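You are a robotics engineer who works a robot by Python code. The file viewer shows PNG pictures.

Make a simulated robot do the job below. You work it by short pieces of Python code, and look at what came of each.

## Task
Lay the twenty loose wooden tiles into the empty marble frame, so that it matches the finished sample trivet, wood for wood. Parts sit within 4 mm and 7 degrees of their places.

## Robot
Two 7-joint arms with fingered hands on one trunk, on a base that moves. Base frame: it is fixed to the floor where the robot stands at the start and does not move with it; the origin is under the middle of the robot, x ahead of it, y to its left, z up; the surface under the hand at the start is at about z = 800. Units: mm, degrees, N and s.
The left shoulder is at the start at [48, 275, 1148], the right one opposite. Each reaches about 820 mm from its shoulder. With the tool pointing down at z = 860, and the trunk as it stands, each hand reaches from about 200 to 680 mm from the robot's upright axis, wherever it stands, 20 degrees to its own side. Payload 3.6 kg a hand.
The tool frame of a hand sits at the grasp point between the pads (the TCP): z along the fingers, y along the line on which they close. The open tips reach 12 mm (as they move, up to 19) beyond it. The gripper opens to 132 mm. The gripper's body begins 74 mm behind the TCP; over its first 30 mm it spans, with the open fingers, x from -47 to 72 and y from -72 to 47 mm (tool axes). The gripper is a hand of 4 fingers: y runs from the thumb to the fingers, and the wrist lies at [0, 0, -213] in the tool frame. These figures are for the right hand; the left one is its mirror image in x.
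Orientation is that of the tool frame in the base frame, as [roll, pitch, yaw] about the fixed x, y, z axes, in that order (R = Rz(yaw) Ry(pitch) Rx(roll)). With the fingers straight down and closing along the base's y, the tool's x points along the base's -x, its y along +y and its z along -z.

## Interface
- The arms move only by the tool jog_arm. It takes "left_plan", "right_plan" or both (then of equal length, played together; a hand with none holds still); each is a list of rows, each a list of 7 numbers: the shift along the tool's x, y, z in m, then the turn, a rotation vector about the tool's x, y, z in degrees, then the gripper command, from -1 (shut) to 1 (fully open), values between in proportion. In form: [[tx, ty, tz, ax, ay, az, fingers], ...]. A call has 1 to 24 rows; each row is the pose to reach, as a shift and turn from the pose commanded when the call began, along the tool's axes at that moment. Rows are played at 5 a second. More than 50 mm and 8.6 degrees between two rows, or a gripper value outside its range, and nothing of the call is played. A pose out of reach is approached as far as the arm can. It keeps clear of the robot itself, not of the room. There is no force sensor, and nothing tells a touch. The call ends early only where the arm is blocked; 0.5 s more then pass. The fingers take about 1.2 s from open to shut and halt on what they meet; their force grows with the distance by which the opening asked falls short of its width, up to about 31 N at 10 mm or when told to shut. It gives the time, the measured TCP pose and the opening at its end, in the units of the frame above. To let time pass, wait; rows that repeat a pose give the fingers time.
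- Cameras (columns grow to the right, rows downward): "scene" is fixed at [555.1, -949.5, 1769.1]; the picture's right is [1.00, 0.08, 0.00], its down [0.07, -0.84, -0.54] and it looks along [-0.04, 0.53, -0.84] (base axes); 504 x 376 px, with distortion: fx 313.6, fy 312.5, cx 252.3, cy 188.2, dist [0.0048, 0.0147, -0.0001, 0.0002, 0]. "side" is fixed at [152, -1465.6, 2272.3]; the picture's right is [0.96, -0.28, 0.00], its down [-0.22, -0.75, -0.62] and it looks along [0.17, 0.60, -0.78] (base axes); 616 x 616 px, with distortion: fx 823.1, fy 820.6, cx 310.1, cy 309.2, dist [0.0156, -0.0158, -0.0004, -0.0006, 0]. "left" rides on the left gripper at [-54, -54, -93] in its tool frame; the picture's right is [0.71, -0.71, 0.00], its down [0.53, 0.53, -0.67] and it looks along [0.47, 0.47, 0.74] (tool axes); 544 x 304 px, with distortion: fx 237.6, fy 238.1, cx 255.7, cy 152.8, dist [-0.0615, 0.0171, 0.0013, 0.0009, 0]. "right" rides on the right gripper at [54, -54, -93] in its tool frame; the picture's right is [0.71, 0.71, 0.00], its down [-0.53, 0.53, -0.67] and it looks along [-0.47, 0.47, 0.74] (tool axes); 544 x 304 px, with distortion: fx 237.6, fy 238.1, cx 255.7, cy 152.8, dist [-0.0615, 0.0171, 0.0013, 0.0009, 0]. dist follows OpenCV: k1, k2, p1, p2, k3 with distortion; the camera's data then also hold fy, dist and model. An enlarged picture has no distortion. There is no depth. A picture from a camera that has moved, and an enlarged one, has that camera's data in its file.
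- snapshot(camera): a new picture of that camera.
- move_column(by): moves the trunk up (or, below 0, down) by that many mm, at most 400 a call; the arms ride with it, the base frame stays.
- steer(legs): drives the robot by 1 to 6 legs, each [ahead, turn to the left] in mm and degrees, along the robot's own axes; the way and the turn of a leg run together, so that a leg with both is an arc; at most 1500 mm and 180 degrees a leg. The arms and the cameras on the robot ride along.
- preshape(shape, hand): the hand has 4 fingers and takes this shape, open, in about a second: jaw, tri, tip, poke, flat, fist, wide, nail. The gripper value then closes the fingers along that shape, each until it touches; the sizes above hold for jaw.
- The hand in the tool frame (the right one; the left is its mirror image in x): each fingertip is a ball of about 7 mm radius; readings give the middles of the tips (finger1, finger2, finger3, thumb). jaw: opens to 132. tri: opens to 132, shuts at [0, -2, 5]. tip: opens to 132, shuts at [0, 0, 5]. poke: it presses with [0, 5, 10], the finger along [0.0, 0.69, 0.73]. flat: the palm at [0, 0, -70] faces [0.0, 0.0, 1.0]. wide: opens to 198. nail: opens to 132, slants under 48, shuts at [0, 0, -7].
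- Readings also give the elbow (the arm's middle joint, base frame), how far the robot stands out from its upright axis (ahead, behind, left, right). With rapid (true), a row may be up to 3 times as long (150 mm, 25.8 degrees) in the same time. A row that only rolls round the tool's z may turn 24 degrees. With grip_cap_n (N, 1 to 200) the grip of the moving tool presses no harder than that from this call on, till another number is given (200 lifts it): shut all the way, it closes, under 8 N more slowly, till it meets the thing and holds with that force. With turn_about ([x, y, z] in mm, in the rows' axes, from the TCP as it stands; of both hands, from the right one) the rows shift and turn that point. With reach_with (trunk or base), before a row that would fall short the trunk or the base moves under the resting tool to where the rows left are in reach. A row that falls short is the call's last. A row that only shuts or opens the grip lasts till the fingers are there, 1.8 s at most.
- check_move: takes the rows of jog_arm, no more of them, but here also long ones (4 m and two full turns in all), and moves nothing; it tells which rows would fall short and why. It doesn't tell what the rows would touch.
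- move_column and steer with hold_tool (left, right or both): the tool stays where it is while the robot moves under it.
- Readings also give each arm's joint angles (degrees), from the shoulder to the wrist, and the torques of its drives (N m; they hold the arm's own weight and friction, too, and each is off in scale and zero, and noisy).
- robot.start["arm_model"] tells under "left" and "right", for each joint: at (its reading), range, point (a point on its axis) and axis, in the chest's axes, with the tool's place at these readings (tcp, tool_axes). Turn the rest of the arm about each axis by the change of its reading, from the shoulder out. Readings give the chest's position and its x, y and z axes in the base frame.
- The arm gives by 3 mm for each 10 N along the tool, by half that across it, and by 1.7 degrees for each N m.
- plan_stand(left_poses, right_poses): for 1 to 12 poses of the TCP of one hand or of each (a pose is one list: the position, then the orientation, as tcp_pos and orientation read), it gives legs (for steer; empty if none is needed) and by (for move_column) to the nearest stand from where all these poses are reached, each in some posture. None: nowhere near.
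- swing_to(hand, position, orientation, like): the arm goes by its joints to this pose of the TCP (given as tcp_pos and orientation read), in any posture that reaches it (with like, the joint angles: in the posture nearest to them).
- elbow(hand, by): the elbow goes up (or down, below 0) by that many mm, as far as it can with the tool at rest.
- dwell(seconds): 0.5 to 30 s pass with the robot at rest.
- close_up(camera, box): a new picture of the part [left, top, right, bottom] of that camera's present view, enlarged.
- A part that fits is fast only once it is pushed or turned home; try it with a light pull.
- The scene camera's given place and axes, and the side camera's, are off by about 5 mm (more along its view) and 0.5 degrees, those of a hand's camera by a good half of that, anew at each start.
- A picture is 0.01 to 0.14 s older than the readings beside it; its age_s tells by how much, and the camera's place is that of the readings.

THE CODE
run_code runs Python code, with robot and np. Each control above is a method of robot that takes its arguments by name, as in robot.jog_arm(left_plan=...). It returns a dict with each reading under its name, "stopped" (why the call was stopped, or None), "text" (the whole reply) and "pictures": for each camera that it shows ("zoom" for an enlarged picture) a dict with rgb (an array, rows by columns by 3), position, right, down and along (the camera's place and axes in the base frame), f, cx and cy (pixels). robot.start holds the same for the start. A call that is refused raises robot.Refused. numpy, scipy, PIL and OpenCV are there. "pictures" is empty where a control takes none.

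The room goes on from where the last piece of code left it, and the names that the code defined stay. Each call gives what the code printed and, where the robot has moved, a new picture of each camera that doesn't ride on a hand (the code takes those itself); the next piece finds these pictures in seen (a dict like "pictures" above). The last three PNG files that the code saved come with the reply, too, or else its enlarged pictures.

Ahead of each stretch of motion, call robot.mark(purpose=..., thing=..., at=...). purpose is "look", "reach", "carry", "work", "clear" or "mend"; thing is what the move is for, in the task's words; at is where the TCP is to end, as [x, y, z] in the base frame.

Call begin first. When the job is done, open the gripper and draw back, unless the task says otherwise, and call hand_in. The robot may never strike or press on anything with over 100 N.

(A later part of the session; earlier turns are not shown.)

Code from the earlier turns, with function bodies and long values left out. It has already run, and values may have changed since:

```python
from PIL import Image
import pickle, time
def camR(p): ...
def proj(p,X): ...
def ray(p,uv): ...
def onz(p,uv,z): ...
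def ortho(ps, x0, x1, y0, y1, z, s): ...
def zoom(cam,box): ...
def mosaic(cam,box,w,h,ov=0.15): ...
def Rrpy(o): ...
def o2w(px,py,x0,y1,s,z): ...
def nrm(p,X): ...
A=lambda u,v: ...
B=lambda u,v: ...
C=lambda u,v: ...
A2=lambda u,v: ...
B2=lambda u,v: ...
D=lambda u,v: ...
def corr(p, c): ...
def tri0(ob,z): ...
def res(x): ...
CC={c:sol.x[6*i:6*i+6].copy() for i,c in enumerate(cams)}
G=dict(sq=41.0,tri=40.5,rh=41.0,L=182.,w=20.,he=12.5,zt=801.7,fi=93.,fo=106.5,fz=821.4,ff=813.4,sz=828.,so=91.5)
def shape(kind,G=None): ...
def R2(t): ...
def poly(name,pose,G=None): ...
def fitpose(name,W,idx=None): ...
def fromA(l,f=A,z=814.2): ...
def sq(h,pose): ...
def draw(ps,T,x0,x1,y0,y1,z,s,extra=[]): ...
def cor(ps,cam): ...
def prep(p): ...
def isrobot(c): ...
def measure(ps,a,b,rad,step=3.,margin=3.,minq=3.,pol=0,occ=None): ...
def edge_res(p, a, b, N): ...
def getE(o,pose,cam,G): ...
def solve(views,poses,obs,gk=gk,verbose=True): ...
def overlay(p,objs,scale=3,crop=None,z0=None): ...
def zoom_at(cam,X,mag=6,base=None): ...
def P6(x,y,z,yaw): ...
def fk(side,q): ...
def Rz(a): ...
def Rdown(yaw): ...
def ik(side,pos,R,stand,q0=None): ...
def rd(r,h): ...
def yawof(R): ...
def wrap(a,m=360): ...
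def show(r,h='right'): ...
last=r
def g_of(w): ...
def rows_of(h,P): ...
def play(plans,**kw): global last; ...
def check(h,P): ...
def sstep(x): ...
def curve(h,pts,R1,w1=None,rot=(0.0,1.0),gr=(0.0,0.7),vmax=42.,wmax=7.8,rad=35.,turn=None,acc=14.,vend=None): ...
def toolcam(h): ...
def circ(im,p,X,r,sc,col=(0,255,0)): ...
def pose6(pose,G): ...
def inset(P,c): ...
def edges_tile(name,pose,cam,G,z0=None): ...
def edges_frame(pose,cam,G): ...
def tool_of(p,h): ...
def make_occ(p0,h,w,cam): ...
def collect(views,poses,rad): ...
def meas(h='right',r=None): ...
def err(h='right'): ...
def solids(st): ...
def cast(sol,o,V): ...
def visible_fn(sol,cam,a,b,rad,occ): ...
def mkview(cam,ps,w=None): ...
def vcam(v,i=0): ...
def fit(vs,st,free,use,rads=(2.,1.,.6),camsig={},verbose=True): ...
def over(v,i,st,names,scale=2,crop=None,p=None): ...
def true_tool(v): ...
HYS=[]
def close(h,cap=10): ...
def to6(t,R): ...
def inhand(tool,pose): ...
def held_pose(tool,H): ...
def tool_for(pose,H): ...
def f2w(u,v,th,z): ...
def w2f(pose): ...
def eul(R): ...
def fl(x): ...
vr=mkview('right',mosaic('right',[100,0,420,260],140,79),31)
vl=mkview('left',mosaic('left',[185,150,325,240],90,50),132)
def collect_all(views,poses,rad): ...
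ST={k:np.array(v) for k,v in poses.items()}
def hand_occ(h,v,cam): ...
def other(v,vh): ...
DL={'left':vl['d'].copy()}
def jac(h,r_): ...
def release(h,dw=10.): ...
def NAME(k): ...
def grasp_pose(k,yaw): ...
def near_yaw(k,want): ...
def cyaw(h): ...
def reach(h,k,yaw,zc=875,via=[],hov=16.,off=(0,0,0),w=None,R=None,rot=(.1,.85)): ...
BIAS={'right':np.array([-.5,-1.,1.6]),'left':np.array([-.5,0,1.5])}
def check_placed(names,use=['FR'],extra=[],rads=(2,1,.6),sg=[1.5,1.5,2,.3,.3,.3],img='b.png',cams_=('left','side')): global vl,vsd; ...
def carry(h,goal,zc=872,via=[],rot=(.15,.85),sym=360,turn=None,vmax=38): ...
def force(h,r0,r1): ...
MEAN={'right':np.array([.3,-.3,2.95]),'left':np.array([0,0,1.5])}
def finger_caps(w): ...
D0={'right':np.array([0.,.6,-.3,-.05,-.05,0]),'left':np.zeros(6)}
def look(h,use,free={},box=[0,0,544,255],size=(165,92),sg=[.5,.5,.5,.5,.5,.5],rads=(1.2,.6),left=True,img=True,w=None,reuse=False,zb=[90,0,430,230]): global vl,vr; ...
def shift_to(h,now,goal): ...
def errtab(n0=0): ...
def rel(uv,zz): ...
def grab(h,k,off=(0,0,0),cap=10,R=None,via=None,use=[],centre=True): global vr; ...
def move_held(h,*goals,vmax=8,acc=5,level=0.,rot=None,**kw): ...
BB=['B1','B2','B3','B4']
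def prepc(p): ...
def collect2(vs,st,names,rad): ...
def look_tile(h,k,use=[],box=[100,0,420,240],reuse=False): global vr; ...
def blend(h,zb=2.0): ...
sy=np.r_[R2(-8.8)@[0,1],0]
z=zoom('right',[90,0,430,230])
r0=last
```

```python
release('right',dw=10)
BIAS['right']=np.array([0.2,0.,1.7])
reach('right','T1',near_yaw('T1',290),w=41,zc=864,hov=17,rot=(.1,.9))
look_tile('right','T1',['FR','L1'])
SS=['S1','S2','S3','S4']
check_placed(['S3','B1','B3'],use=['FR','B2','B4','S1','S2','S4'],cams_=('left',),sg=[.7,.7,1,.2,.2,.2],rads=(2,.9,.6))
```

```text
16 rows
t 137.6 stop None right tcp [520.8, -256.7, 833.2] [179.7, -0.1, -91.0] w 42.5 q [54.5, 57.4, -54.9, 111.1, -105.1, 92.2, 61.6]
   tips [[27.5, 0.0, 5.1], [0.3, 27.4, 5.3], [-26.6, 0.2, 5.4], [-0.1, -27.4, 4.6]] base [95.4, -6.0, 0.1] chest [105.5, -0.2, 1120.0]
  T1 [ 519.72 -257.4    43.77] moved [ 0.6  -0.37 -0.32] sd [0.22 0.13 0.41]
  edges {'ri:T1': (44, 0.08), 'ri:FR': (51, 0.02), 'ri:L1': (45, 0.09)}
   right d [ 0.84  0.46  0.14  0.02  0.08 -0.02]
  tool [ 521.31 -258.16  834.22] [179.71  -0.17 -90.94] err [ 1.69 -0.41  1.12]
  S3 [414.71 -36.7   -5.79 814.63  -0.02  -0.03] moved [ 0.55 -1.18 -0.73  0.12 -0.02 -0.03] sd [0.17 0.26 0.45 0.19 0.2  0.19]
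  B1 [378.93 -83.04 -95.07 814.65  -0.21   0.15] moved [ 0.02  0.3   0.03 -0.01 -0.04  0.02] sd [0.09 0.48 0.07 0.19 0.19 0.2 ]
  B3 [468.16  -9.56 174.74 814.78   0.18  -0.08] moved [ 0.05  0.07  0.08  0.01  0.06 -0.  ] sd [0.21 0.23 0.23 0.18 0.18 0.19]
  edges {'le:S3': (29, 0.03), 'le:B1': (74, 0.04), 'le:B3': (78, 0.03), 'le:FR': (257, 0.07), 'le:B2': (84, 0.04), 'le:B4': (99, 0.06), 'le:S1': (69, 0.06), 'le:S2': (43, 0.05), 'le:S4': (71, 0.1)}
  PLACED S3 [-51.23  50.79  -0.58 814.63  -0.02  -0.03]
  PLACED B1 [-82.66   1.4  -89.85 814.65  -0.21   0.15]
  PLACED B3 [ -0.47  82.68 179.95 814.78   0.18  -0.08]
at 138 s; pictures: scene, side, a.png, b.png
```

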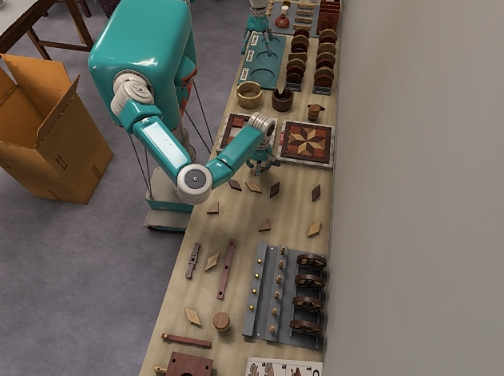

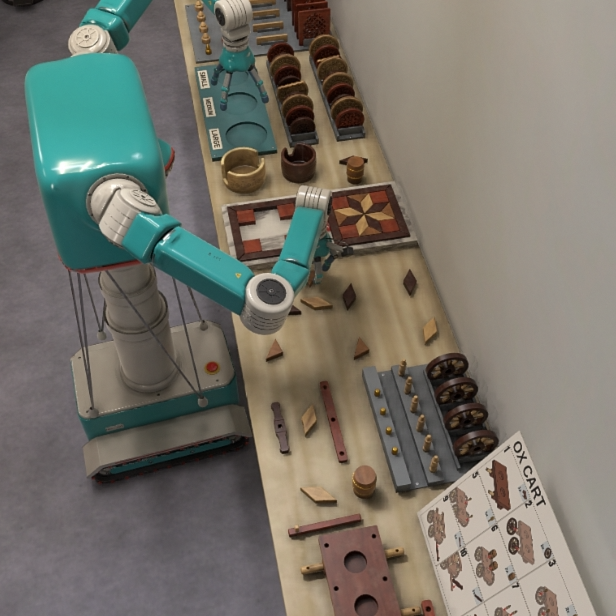

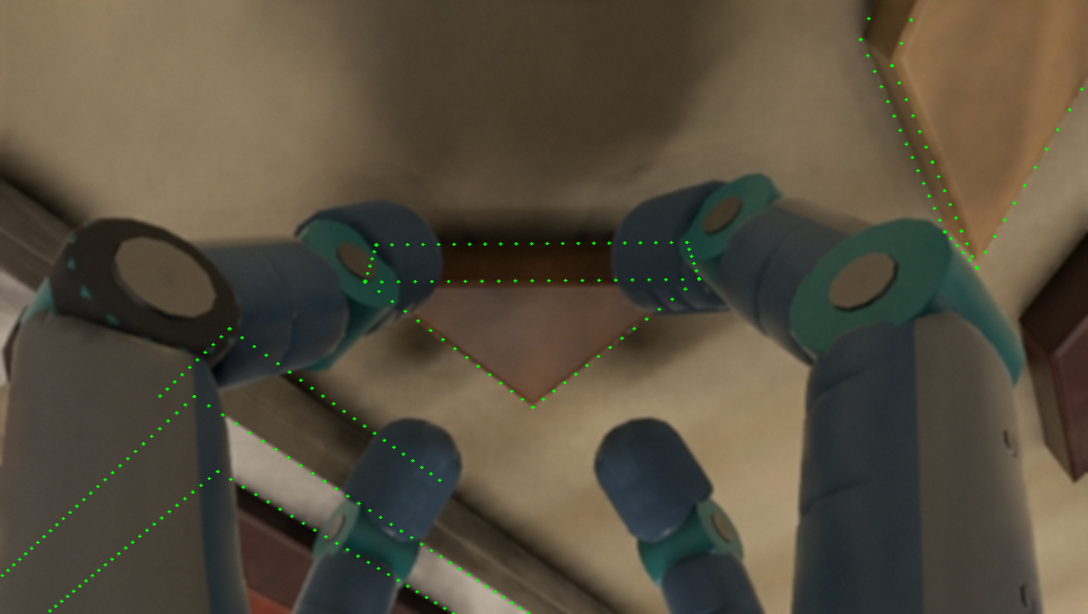

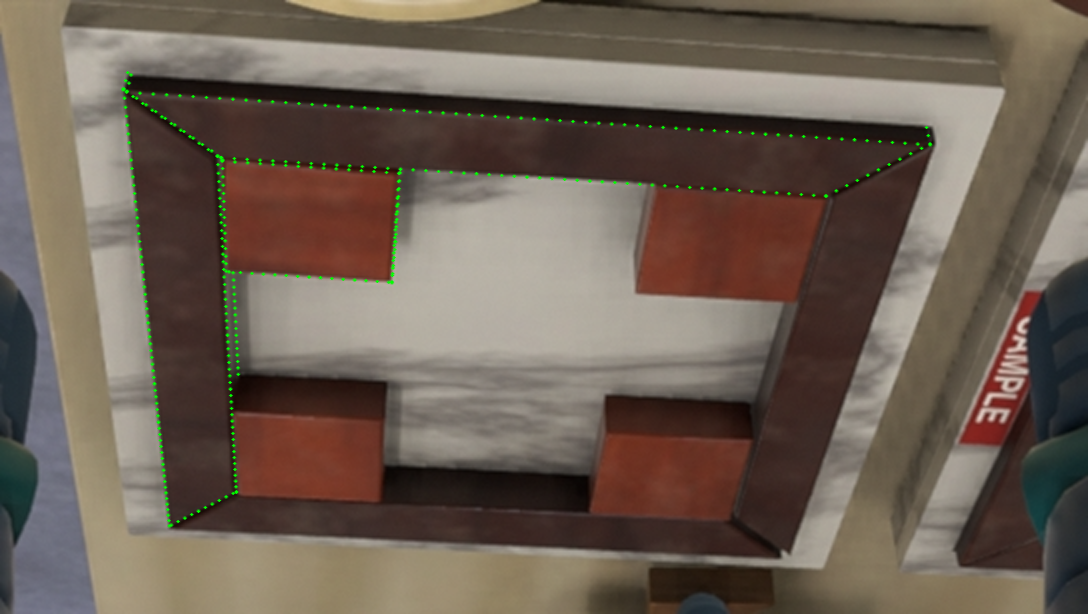

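```python
blend('right',1.4); MEAN['right']=np.array([.7,0.,1.4]); GZ=15.6
grab('right','T1',use=['FR'],cap=5)
BIAS['right']=MEAN['right']=np.array([.4,.5,1.4])
carry('right',(60.3,0,90,831.0),zc=862)
look('right',['FR']+BB+SS,sg=[.8,.8,2,1,1.5,1.5],rads=(1.5,.9,.6),zb=[110,20,410,210])
```

```text
4 rows; at grasp [-0.6   0.73  0.73]
t 139.9 stop None right tcp [519.0, -257.5, 818.7] [179.8, -0.1, -91.5] w 27.6 q [53.1, 56.8, -55.8, 110.6, -106.9, 90.8, 61.8]
   tips [[19.1, -0.1, 5.1], [-0.1, 20.0, 4.8], [-19.2, -0.2, 4.7], [0.2, -19.5, 4.5]] base [95.4, -6.0, 0.1] chest [105.4, -0.3, 1120.0]
  T1 [ 519.43 -256.7    44.54  802.     -0.01   -0.01] moved [-0.39 -0.19  0.77  0.   -0.01 -0.01] sd [0.5  0.5  0.46 0.1  0.2  0.2 ]
  edges {'ri:T1': (25, 0.07)}
   right d [-0.08 -0.09  0.05  0.   -0.01  0.  ]
  H [-0.76  1.39 16.33] tool [ 520.85 -257.46  818.33]
12 rows, yaw 308.810539443414
t 142.8 stop None right tcp [520.9, -97.4, 845.9] [179.6, 0.2, -51.3] w 26.6 q [68.2, 33.8, -63.5, 101.4, -106.0, 95.6, 38.4]
   tips [[18.9, -0.7, 4.1], [-0.1, 20.0, 4.8], [-17.6, -0.1, 5.5], [1.1, -18.6, 4.9]] base [95.4, -6.0, 0.1] chest [105.5, -0.2, 1120.0]
  T1 [520.57 -98.18  83.83 830.02   1.37  -0.62] moved [-0.11 -0.24 -0.77  0.13  1.32 -0.93] sd [0.12 0.13 0.22 0.1  0.33 0.6 ]
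  edges {'ri:T1': (24, 0.1), 'ri:FR': (134, 0.05), 'ri:B1': (36, 0.1), 'ri:B2': (56, 0.04), 'ri:B3': (14, 0.07), 'ri:B4': (17, 0.07), 'ri:S1': (9, 0.05), 'ri:S2': (14, 0.05), 'ri:S3': (39, 0.06), 'ri:S4': (19, 0.24), 'le:T1': (36, 0.09), 'le:FR': (226, 0.08), 'le:B1': (73, 0.03), 'le:B2': (41, 0.08), 'le:B3': (83, 0.04), 'le:B4': (88, 0.06), 'le:S1': (69, 0.06), 'le:S2': (43, 0.05), 'le:S3': (29, 0.02), 'le:S4': (21, 0.19)}
   right d [ 0.26  1.25  0.93  0.09  0.01 -0.04]
  tool [522.35 -97.6  846.2 ] [179.6    0.08 -51.37] err [ 0.   -0.02  0.28] [ 0.04  0.3  -0.18]
  HELD T1 in frame [ 59.77  -0.81  89.04 830.02   1.37  -0.62] H [-0.64  1.64 16.2 ]
at 143 s; pictures: scene, side, b.png, a.png
```

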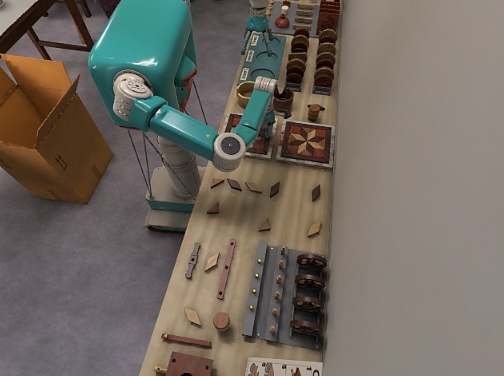

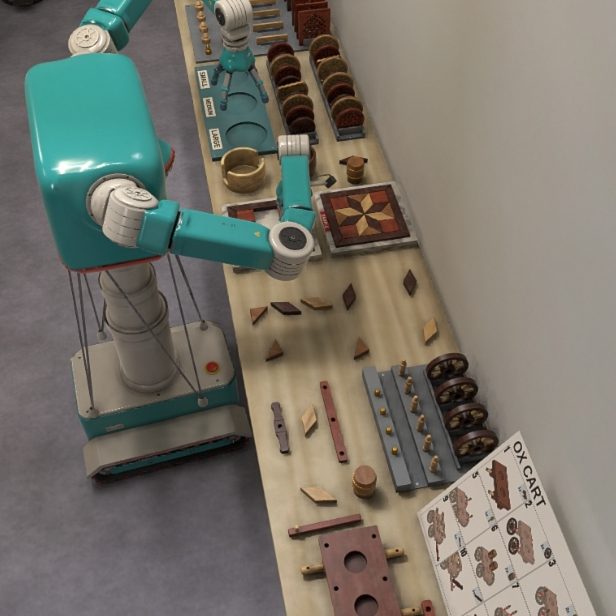

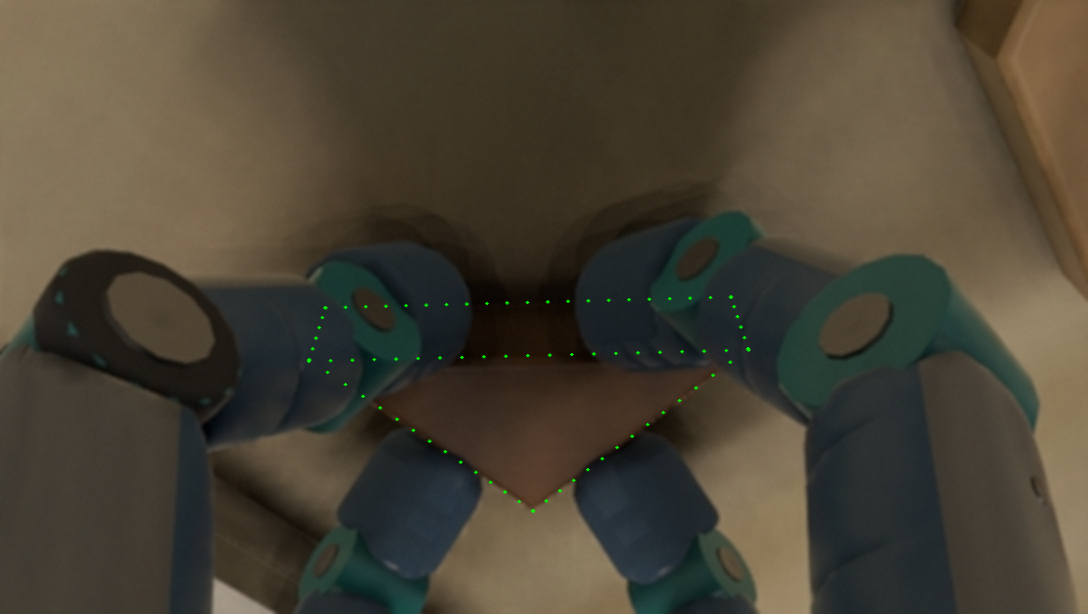

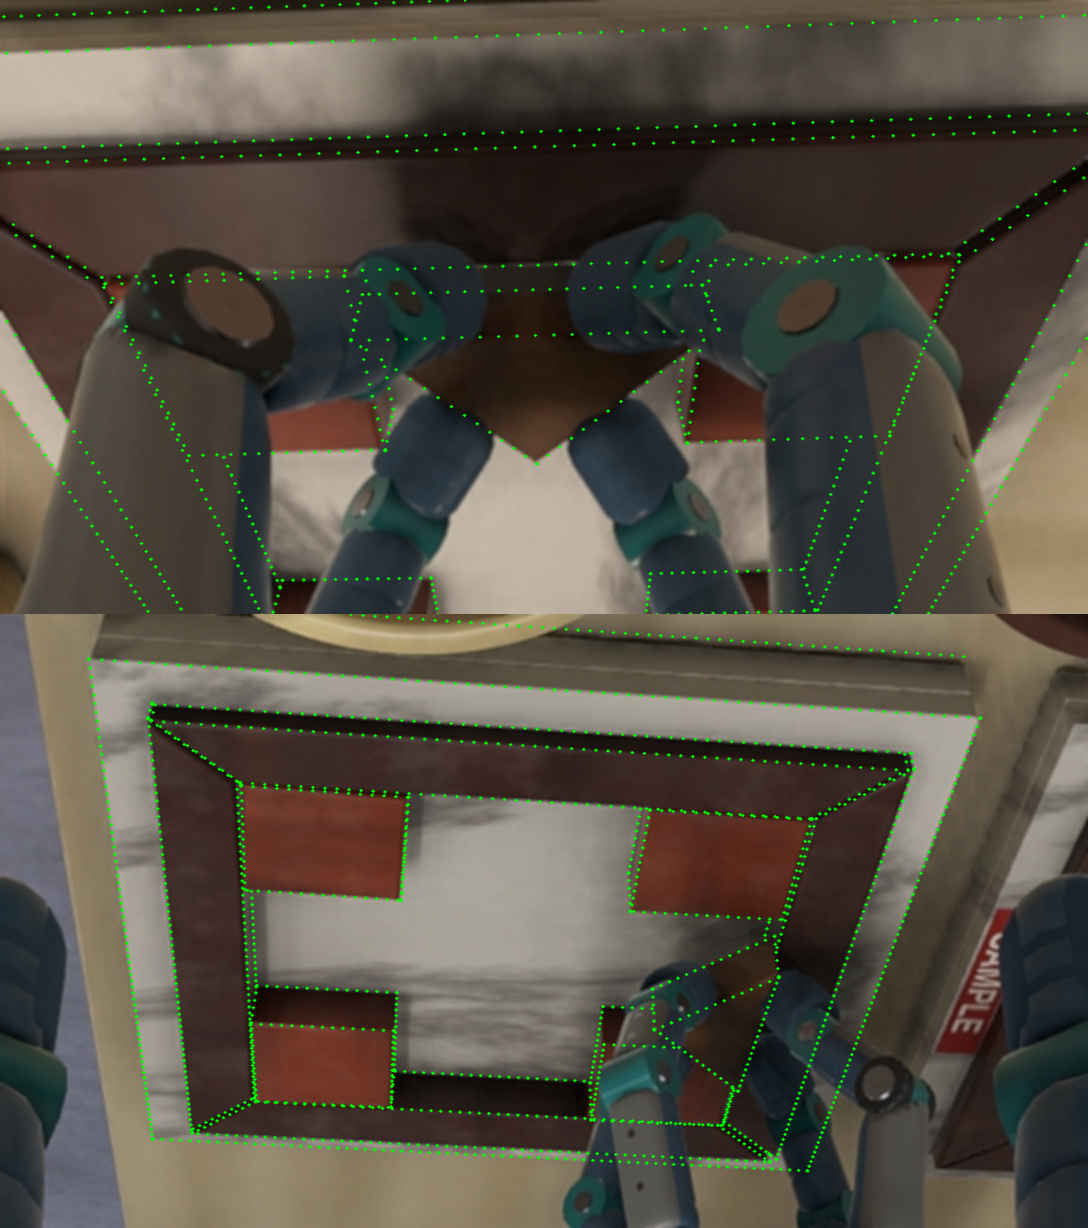

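```python
MEAN['right']=np.array([.3,.3,.8]); r0=last
r=move_held('right',(60.8,-.1,90,825.6),(63.0,-.1,90,824.4),vmax=2.2,acc=2,grip_cap_n=3.5)
print('F',force('right',r0,last))
look('right',['FR']+BB+SS,sg=[.6,.6,1,1,1,1],rads=(.9,.6),zb=[110,20,410,210])
```

```text
4 rows; w 26.5 tips [[19.3, -0.5, 5.0], [-0.1, 20.0, 4.8], [-18.4, -0.1, 4.3], [-0.7, -19.3, 3.9]]
F [ 0.95 -0.92  0.51]
  T1 [523.95 -98.91  85.04 824.51   0.75  -0.32] moved [-0.11 -0.02  0.33 -0.1  -0.62  0.67] sd [0.12 0.14 0.24 0.11 0.39 0.55]
  edges {'ri:T1': (20, 0.09), 'ri:FR': (133, 0.05), 'ri:B1': (35, 0.09), 'ri:B2': (56, 0.04), 'ri:B3': (16, 0.03), 'ri:B4': (17, 0.08), 'ri:S1': (12, 0.09), 'ri:S2': (13, 0.06), 'ri:S3': (38, 0.05), 'ri:S4': (21, 0.22), 'le:T1': (38, 0.11), 'le:FR': (223, 0.07), 'le:B1': (73, 0.03), 'le:B2': (36, 0.04), 'le:B3': (84, 0.04), 'le:B4': (87, 0.06), 'le:S1': (69, 0.07), 'le:S2': (43, 0.05), 'le:S3': (29, 0.04), 'le:S4': (27, 0.25)}
   right d [1.46 0.87 0.95 0.01 0.08 0.09]
  tool [525.73 -98.3  840.8 ] [179.9   -0.17 -50.5 ] err [ 0.19 -1.09  0.55] [ 0.04 -0.07 -0.27]
  HELD T1 in frame [ 63.21  -1.23  90.25 824.51   0.75  -0.32] H [-0.7   1.73 16.3 ]
at 144 s; pictures: scene, side, a.png
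```

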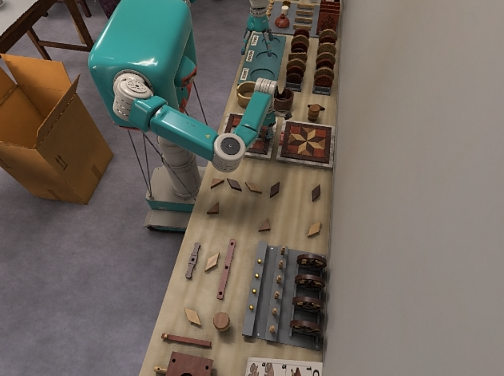

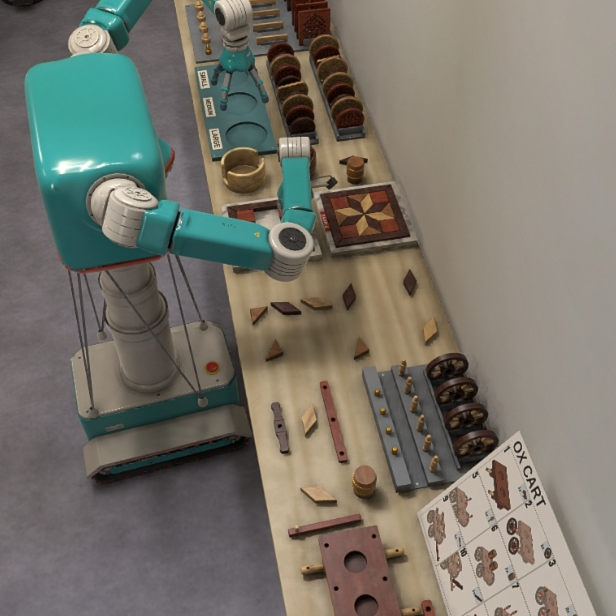

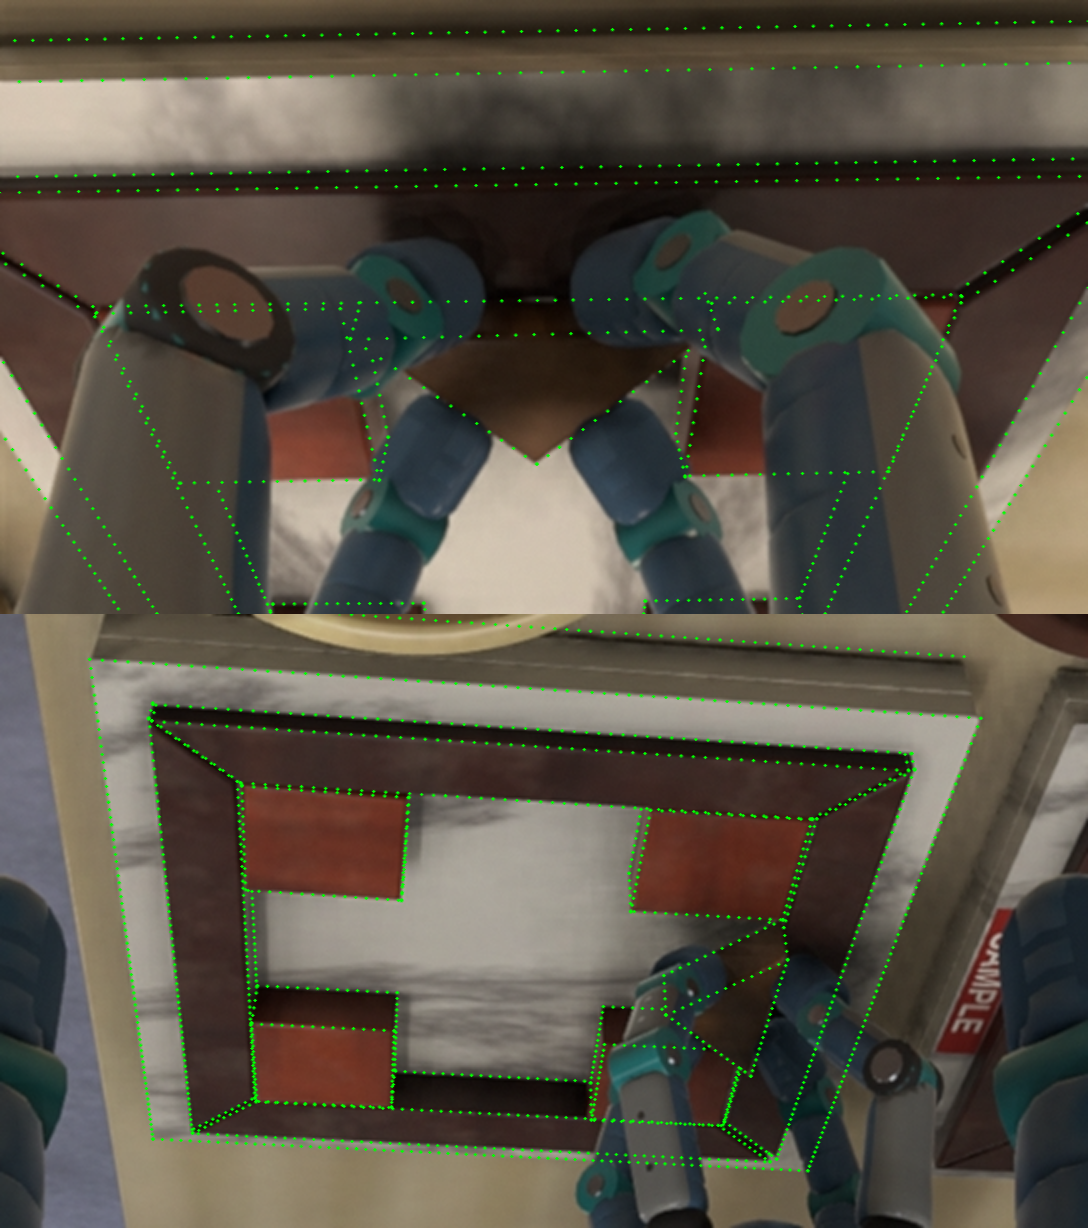

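```python
release('right',dw=9)
BIAS['right']=np.array([0.3,0.,1.0])
reach('right','T4',near_yaw('T4',290),w=41,zc=864,hov=17,rot=(.1,.9))
look_tile('right','T4',['D2','L1'])
check_placed(['T1']+SS,use=['FR']+BB,cams_=('left','side'),sg=[.7,.7,1,.2,.2,.2],rads=(2,.9,.6))
```

```text
16 rows
t 148.8 stop None right tcp [560.5, -487.0, 836.3] [179.7, 0.0, -75.5] w 40.5 q [47.6, 76.7, -51.2, 87.5, -94.7, 81.7, 5.6]
   tips [[26.5, -0.1, 6.0], [0.2, 25.7, 4.4], [-26.4, 0.5, 4.7], [0.2, -27.2, 4.8]] base [95.4, -6.0, 0.1] chest [105.4, -0.3, 1120.0]
  T4 [ 561.11 -488.02 -120.5 ] moved [ 0.81  0.31 -0.2 ] sd [0.4  0.39 0.23]
  edges {'ri:T4': (61, 0.04)}
   right d [ 0.38  0.19  0.25 -0.01  0.03  0.01]
  tool [ 559.97 -487.83  835.92] [179.67  -0.03 -75.53] err [ 0.84 -0.    2.32]
  T1 [523.58 -96.92  84.83 814.62   0.05  -0.03] moved [-0.37  1.99 -0.21  0.11  0.05 -0.03] sd [0.06 0.12 0.17 0.09 0.18 0.19]
  S1 [ 405.35 -138.29   -4.71  814.7    -0.08   -0.03] moved [ 0.16 -0.    0.02  0.01 -0.03  0.  ] sd [0.08 0.08 0.24 0.06 0.16 0.17]
  S2 [516.51 -45.32  -5.13 814.66   0.03  -0.07] moved [-0.06 -0.06 -0.21  0.08 -0.   -0.05] sd [0.14 0.08 0.33 0.07 0.16 0.17]
  S3 [414.85 -36.5   -5.94 814.79  -0.08  -0.05] moved [ 0.14  0.21 -0.15  0.16 -0.05 -0.03] sd [0.08 0.13 0.26 0.11 0.19 0.18]
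  S4 [ 506.59 -148.25   85.37  814.92   -0.32    0.12] moved [-1.05  0.11 -0.31  0.06 -0.09  0.09] sd [0.08 0.09 0.28 0.06 0.16 0.17]
  edges {'le:T1': (54, 0.08), 'le:S1': (59, 0.05), 'le:S2': (42, 0.04), 'le:S3': (29, 0.02), 'le:S4': (62, 0.05), 'le:FR': (258, 0.06), 'le:B1': (67, 0.04), 'le:B2': (75, 0.04), 'le:B3': (83, 0.03), 'le:B4': (104, 0.06), 'si:T1': (63, 0.13), 'si:S1': (41, 0.05), 'si:S2': (55, 0.04), 'si:S3': (51, 0.02), 'si:S4': (40, 0.08), 'si:FR': (207, 0.03), 'si:B1': (44, 0.05), 'si:B2': (82, 0.05), 'si:B3': (80, 0.07), 'si:B4': (90, 0.07)}
  PLACED T1 [ 62.66   0.71  90.04 814.62   0.05  -0.03]
  PLACED S1 [-51.33 -51.22   0.51 814.7   -0.08  -0.03]
  PLACED S2 [ 50.93  51.46   0.08 814.66   0.03  -0.07]
  PLACED S3 [-51.11  51.01  -0.73 814.79  -0.08  -0.05]
  PLACED S4 [ 50.4  -51.95  90.58 814.92  -0.32   0.12]
at 149 s; pictures: scene, side, a.png, b.png
```

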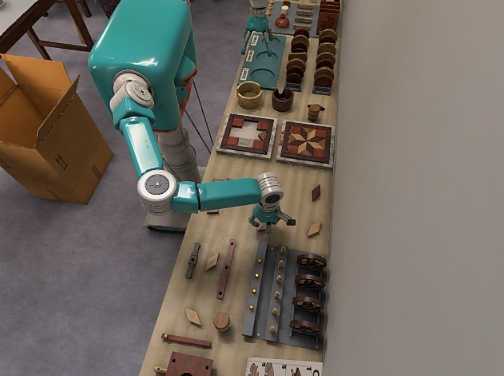

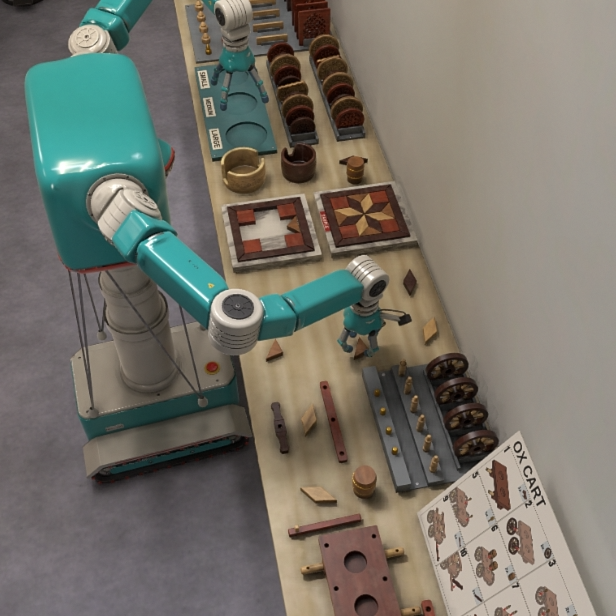

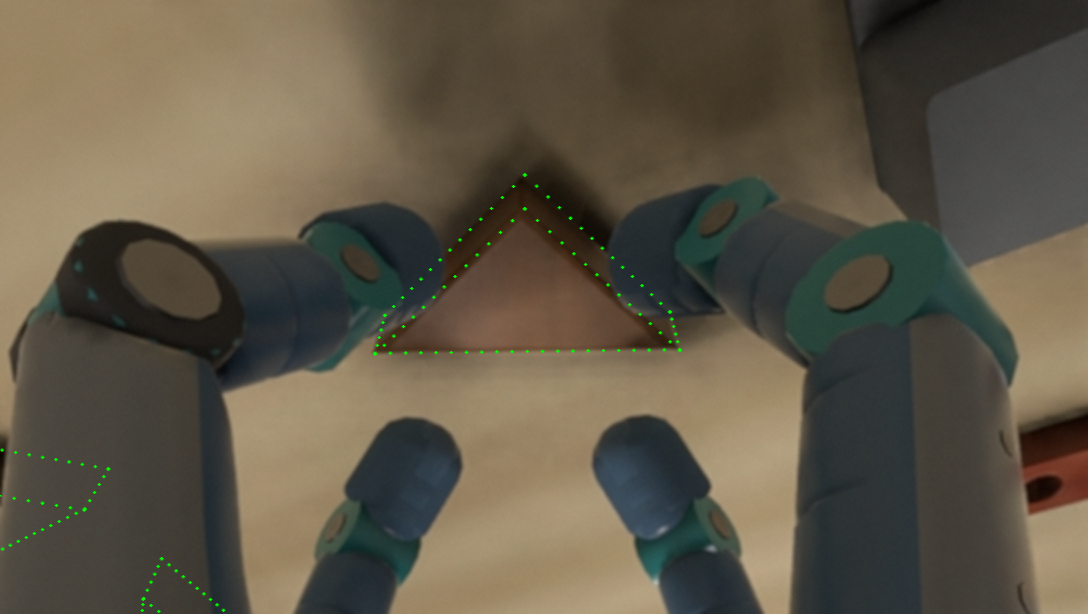

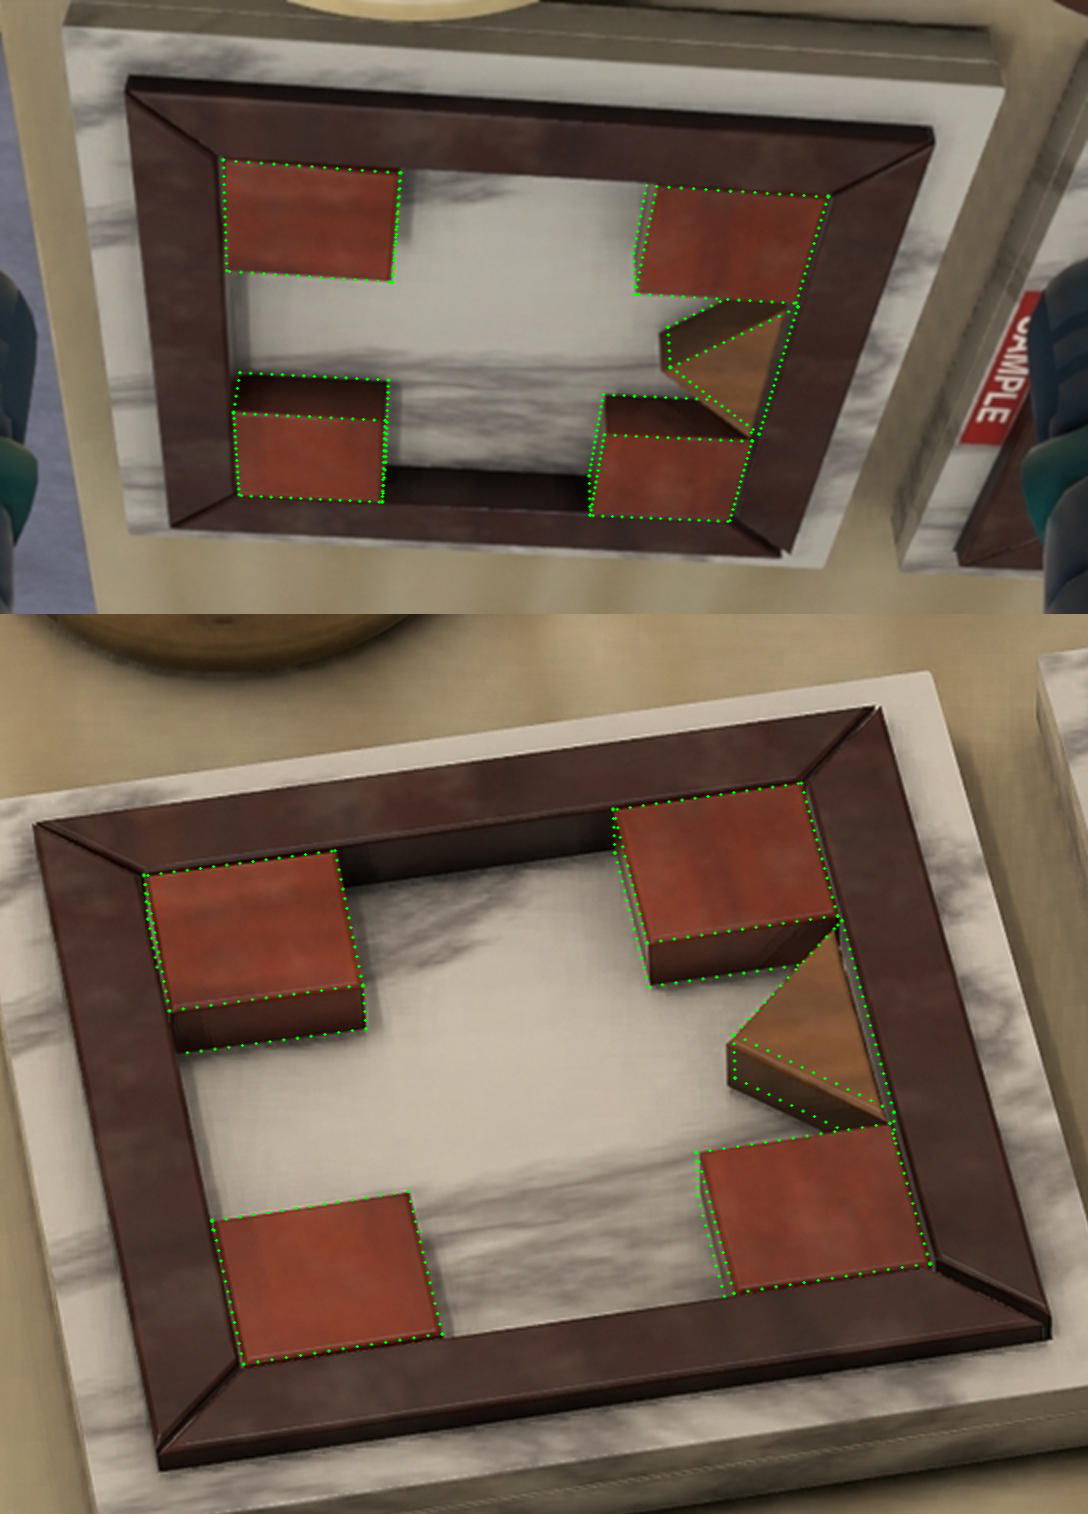

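```python
def search(vs,st,k,rng=3.5,ang=(-4,-2,0,2,4),step=.4):
    sol=solids(st); pose=np.array(st[k],float); t0,_=pose6(pose,G)
    g=np.arange(-rng,rng+.01,step); DX,DY=np.meshgrid(g,g); D=np.c_[DX.ravel(),DY.ravel(),np.zeros(DX.size)]; SC=np.zeros((len(ang),len(D)))
    for v in vs:
        ps=[vcam(v,i) for i in range(len(v['ps']))]; cam=ps[0]['position']
        occ=make_occ(v['ps'][0],v['cam'],v['w'],cam) if v['w'] is not None else v.get('occ')
        for tag,a,b,fr in getE(k,pose,cam,G):
            if (tag[0]=='ver' and fr<.2) or (tag[0]=='bot' and fr<.15): continue
            L=np.linalg.norm(b-a); X=a+(b-a)*np.linspace(.12,.88,max(3,int(L/3)))[:,None]
            bad=visible_fn(sol,cam,a,b,.3,occ); X=np.array([x for x in X if not bad(x)])
            if not len(X): continue
            n=np.cross(X[0]-cam,b-a); n/=np.linalg.norm(n); wt=.4 if tag[0]=='bot' else 1.
            for x in X:
                uv=np.array([proj(p,x) for p in ps]); hh,ww=ps[0]['rgb'].shape[:2]; m=np.minimum(np.minimum(uv[:,0],ww-uv[:,0]),np.minimum(uv[:,1],hh-uv[:,1])); i=m.argmax()
                if m[i]<8: continue
                f=prep(v['ps'][i]); c=prepc(v['ps'][i])
                for ai,an in enumerate(ang):
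                    Y=t0+Rz(an)@(x-t0)+D; s=[]
                    for sg_ in(.45,-.45):
                        u=proj(ps[i],Y+sg_*n); ui=np.clip(np.round(u).astype(int),0,[ww-1,hh-1]); s.append(np.c_[f[ui[:,1],ui[:,0]]*.5,c[ui[:,1],ui[:,0]]])
                    SC[ai]+=wt*np.minimum(np.linalg.norm(s[0]-s[1],axis=1),60)
    SC=SC*np.exp(-.01*(D**2).sum(1))[None]
    ai,j=np.unravel_index(SC.argmax(),SC.shape); pose[:2]+=D[j,:2]; pose[2]+=ang[ai]; st[k]=pose
    return D[j,:2],ang[ai]
def check_placed(names,use=['FR'],extra=[],rads=(.9,.6),sg=[.7,.7,1.5,.15,.15,.15],img='b.png',cams_=('left','side'),srch=None,quiet=True):
    global vl,vsd
    vs=list(extra)
    if 'left' in cams_:
        vl=mkview('left',mosaic('left',[188,152,322,240],90,50),132); vl['d']=DL['left'].copy(); vl['w']=None; vs.append(vl)
        fit([vl],ST,{},['FR'],rads=(2,.8),verbose=False)
    if 'side' in cams_:
        vsd=mkview('side',[zoom('side',[218,180,324,286])]); vs.append(vsd)
    if 'scene' in cams_: vs.append(mkview('scene',[zoom('scene',[205,105,289,168])]))
    for k in (names if srch is None else srch):
        ST[k]=np.r_[ST[k][:3],G['ff']+.15,0,0]; search(vs,ST,k,**({'rng':1.6,'ang':(-.5,0,.5)} if k[0]=='B' else {}))
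    fit(vs,ST,{k:sg for k in names},use,rads=rads,verbose=not quiet)
    for k in names: print('  PLACED',k,w2f(ST[k]))
    ims=[]
    if 'left' in cams_: ims.append(over(vl,0,ST,list(names),p=zoom('left',[190,155,320,238])))
    if 'side' in cams_: ims.append(over(vsd,0,ST,list(names))[100:1000,72:1160])
    Image.fromarray(np.vstack(ims)).save(img)
t=time.time(); check_placed(['T1']+SS,use=['FR']+BB); print(time.time()-t)
```

```text
PLACED T1 [ 60.23  -1.52  90.38 814.6   -0.02  -0.  ]
  PLACED S1 [-51.33 -51.21   0.5  814.7   -0.04  -0.  ]
  PLACED S2 [ 50.93  51.47   0.14 814.67   0.    -0.04]
  PLACED S3 [-51.13  51.03  -0.75 814.79  -0.04  -0.02]
  PLACED S4 [ 50.4  -51.98  90.51 814.88  -0.11   0.07]
14.805264949798584
at 149 s; pictures: b.png
```

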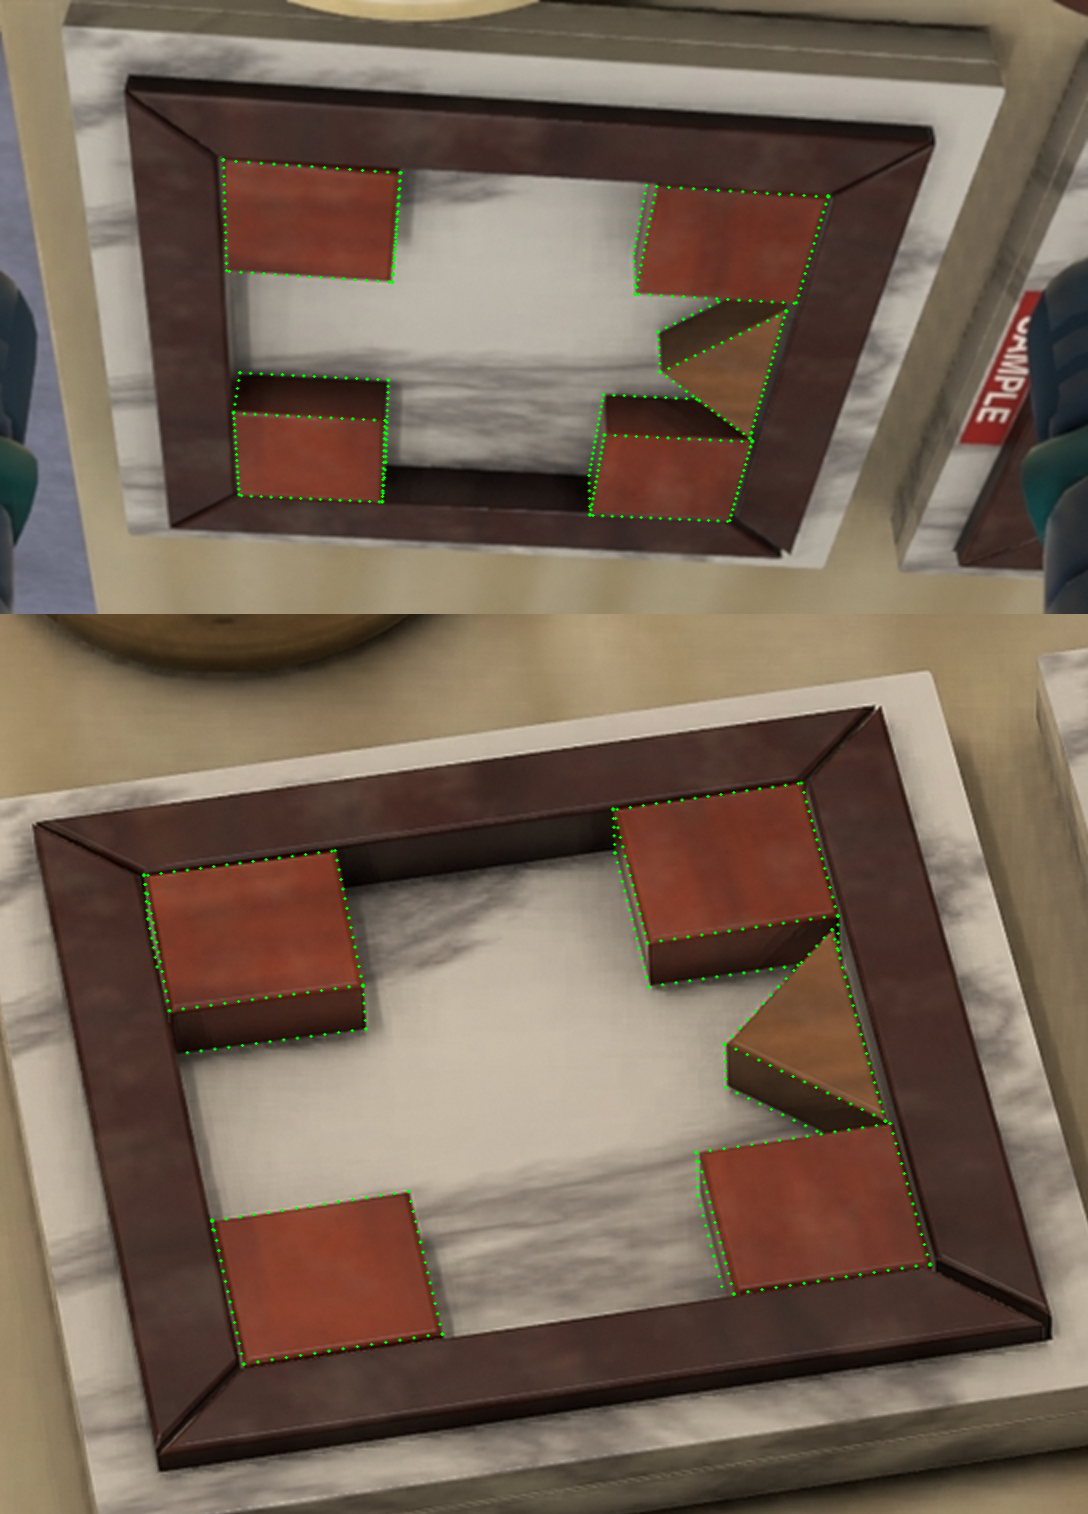

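```python
blend('right',1.6); MEAN['right']=np.array([.5,0.,1.6])
grab('right','T4',use=[],cap=5)
BIAS['right']=MEAN['right']=np.array([.4,.5,1.0])
carry('right',(-60.3,0,270,831.0),zc=864)
look('right',['FR']+BB+SS+['T1'],sg=[.8,.8,2,1,1.5,1.5],rads=(1.5,.9,.6),zb=[110,20,410,210])
```

```text
4 rows; at grasp [-1.15 -0.6  -1.22]
t 151.3 stop None right tcp [558.3, -488.4, 816.2] [179.8, 0.0, -75.5] w 25.3 q [46.2, 75.6, -51.9, 86.8, -95.9, 79.8, 5.6]
   tips [[19.0, -0.2, 5.0], [-0.1, 17.3, 4.1], [-17.1, 0.1, 3.8], [-0.1, -18.5, 5.1]] base [95.4, -6.0, 0.1] chest [105.4, -0.3, 1120.0]
  T4 [ 560.38 -488.87 -121.41  802.01   -0.01    0.05] moved [-0.31 -0.9  -0.9   0.01 -0.01  0.05] sd [0.48 0.46 0.37 0.1  0.19 0.2 ]
  edges {'ri:T4': (45, 0.08)}
   right d [-0.19 -0.1   0.16  0.01 -0.02 -0.01]
  H [ 1.41  0.15 14.8 ] tool [ 560.23 -487.45  816.81]
20 rows, yaw 310.54354419668067
t 155.8 stop None right tcp [400.3, -86.1, 846.6] [179.9, 0.3, -49.8] w 27.2 q [66.3, 33.8, -68.9, 125.1, -107.2, 97.2, 60.3]
   tips [[19.0, -0.2, 5.0], [-0.1, 18.3, 4.6], [-18.4, -0.1, 4.3], [-0.2, -17.3, 3.6]] base [95.4, -6.0, 0.1] chest [106.0, -0.6, 1121.6]
  T4 [400.87 -86.43 -94.56 832.4    0.31   1.11] moved [-0.67 -0.09  0.91  0.42  0.07  0.92] sd [0.14 0.15 0.24 0.13 0.33 0.64]
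  edges {'ri:T4': (56, 0.14), 'ri:FR': (56, 0.04), 'ri:B1': (11, 0.02), 'ri:B3': (31, 0.05), 'ri:B4': (31, 0.13), 'ri:S1': (47, 0.02), 'ri:S3': (42, 0.06), 'le:T4': (39, 0.1), 'le:FR': (225, 0.07), 'le:B1': (34, 0.03), 'le:B2': (77, 0.04), 'le:B3': (84, 0.03), 'le:B4': (83, 0.07), 'le:S1': (8, 0.02), 'le:S2': (43, 0.03), 'le:S3': (29, 0.04), 'le:S4': (65, 0.08), 'le:T1': (63, 0.11)}
   right d [ 0.34  0.83  0.23 -0.03  0.05 -0.01]
  tool [400.82 -85.23 846.79] [179.86   0.3  -49.72] err [0.92 0.53 1.99] [ 0.26  0.18 -0.27]
  HELD T4 in frame [-60.5    0.02 -89.35 832.4    0.31   1.11] H [ 1.03  0.7  14.39]
at 156 s; pictures: scene, side, b.png, a.png
```

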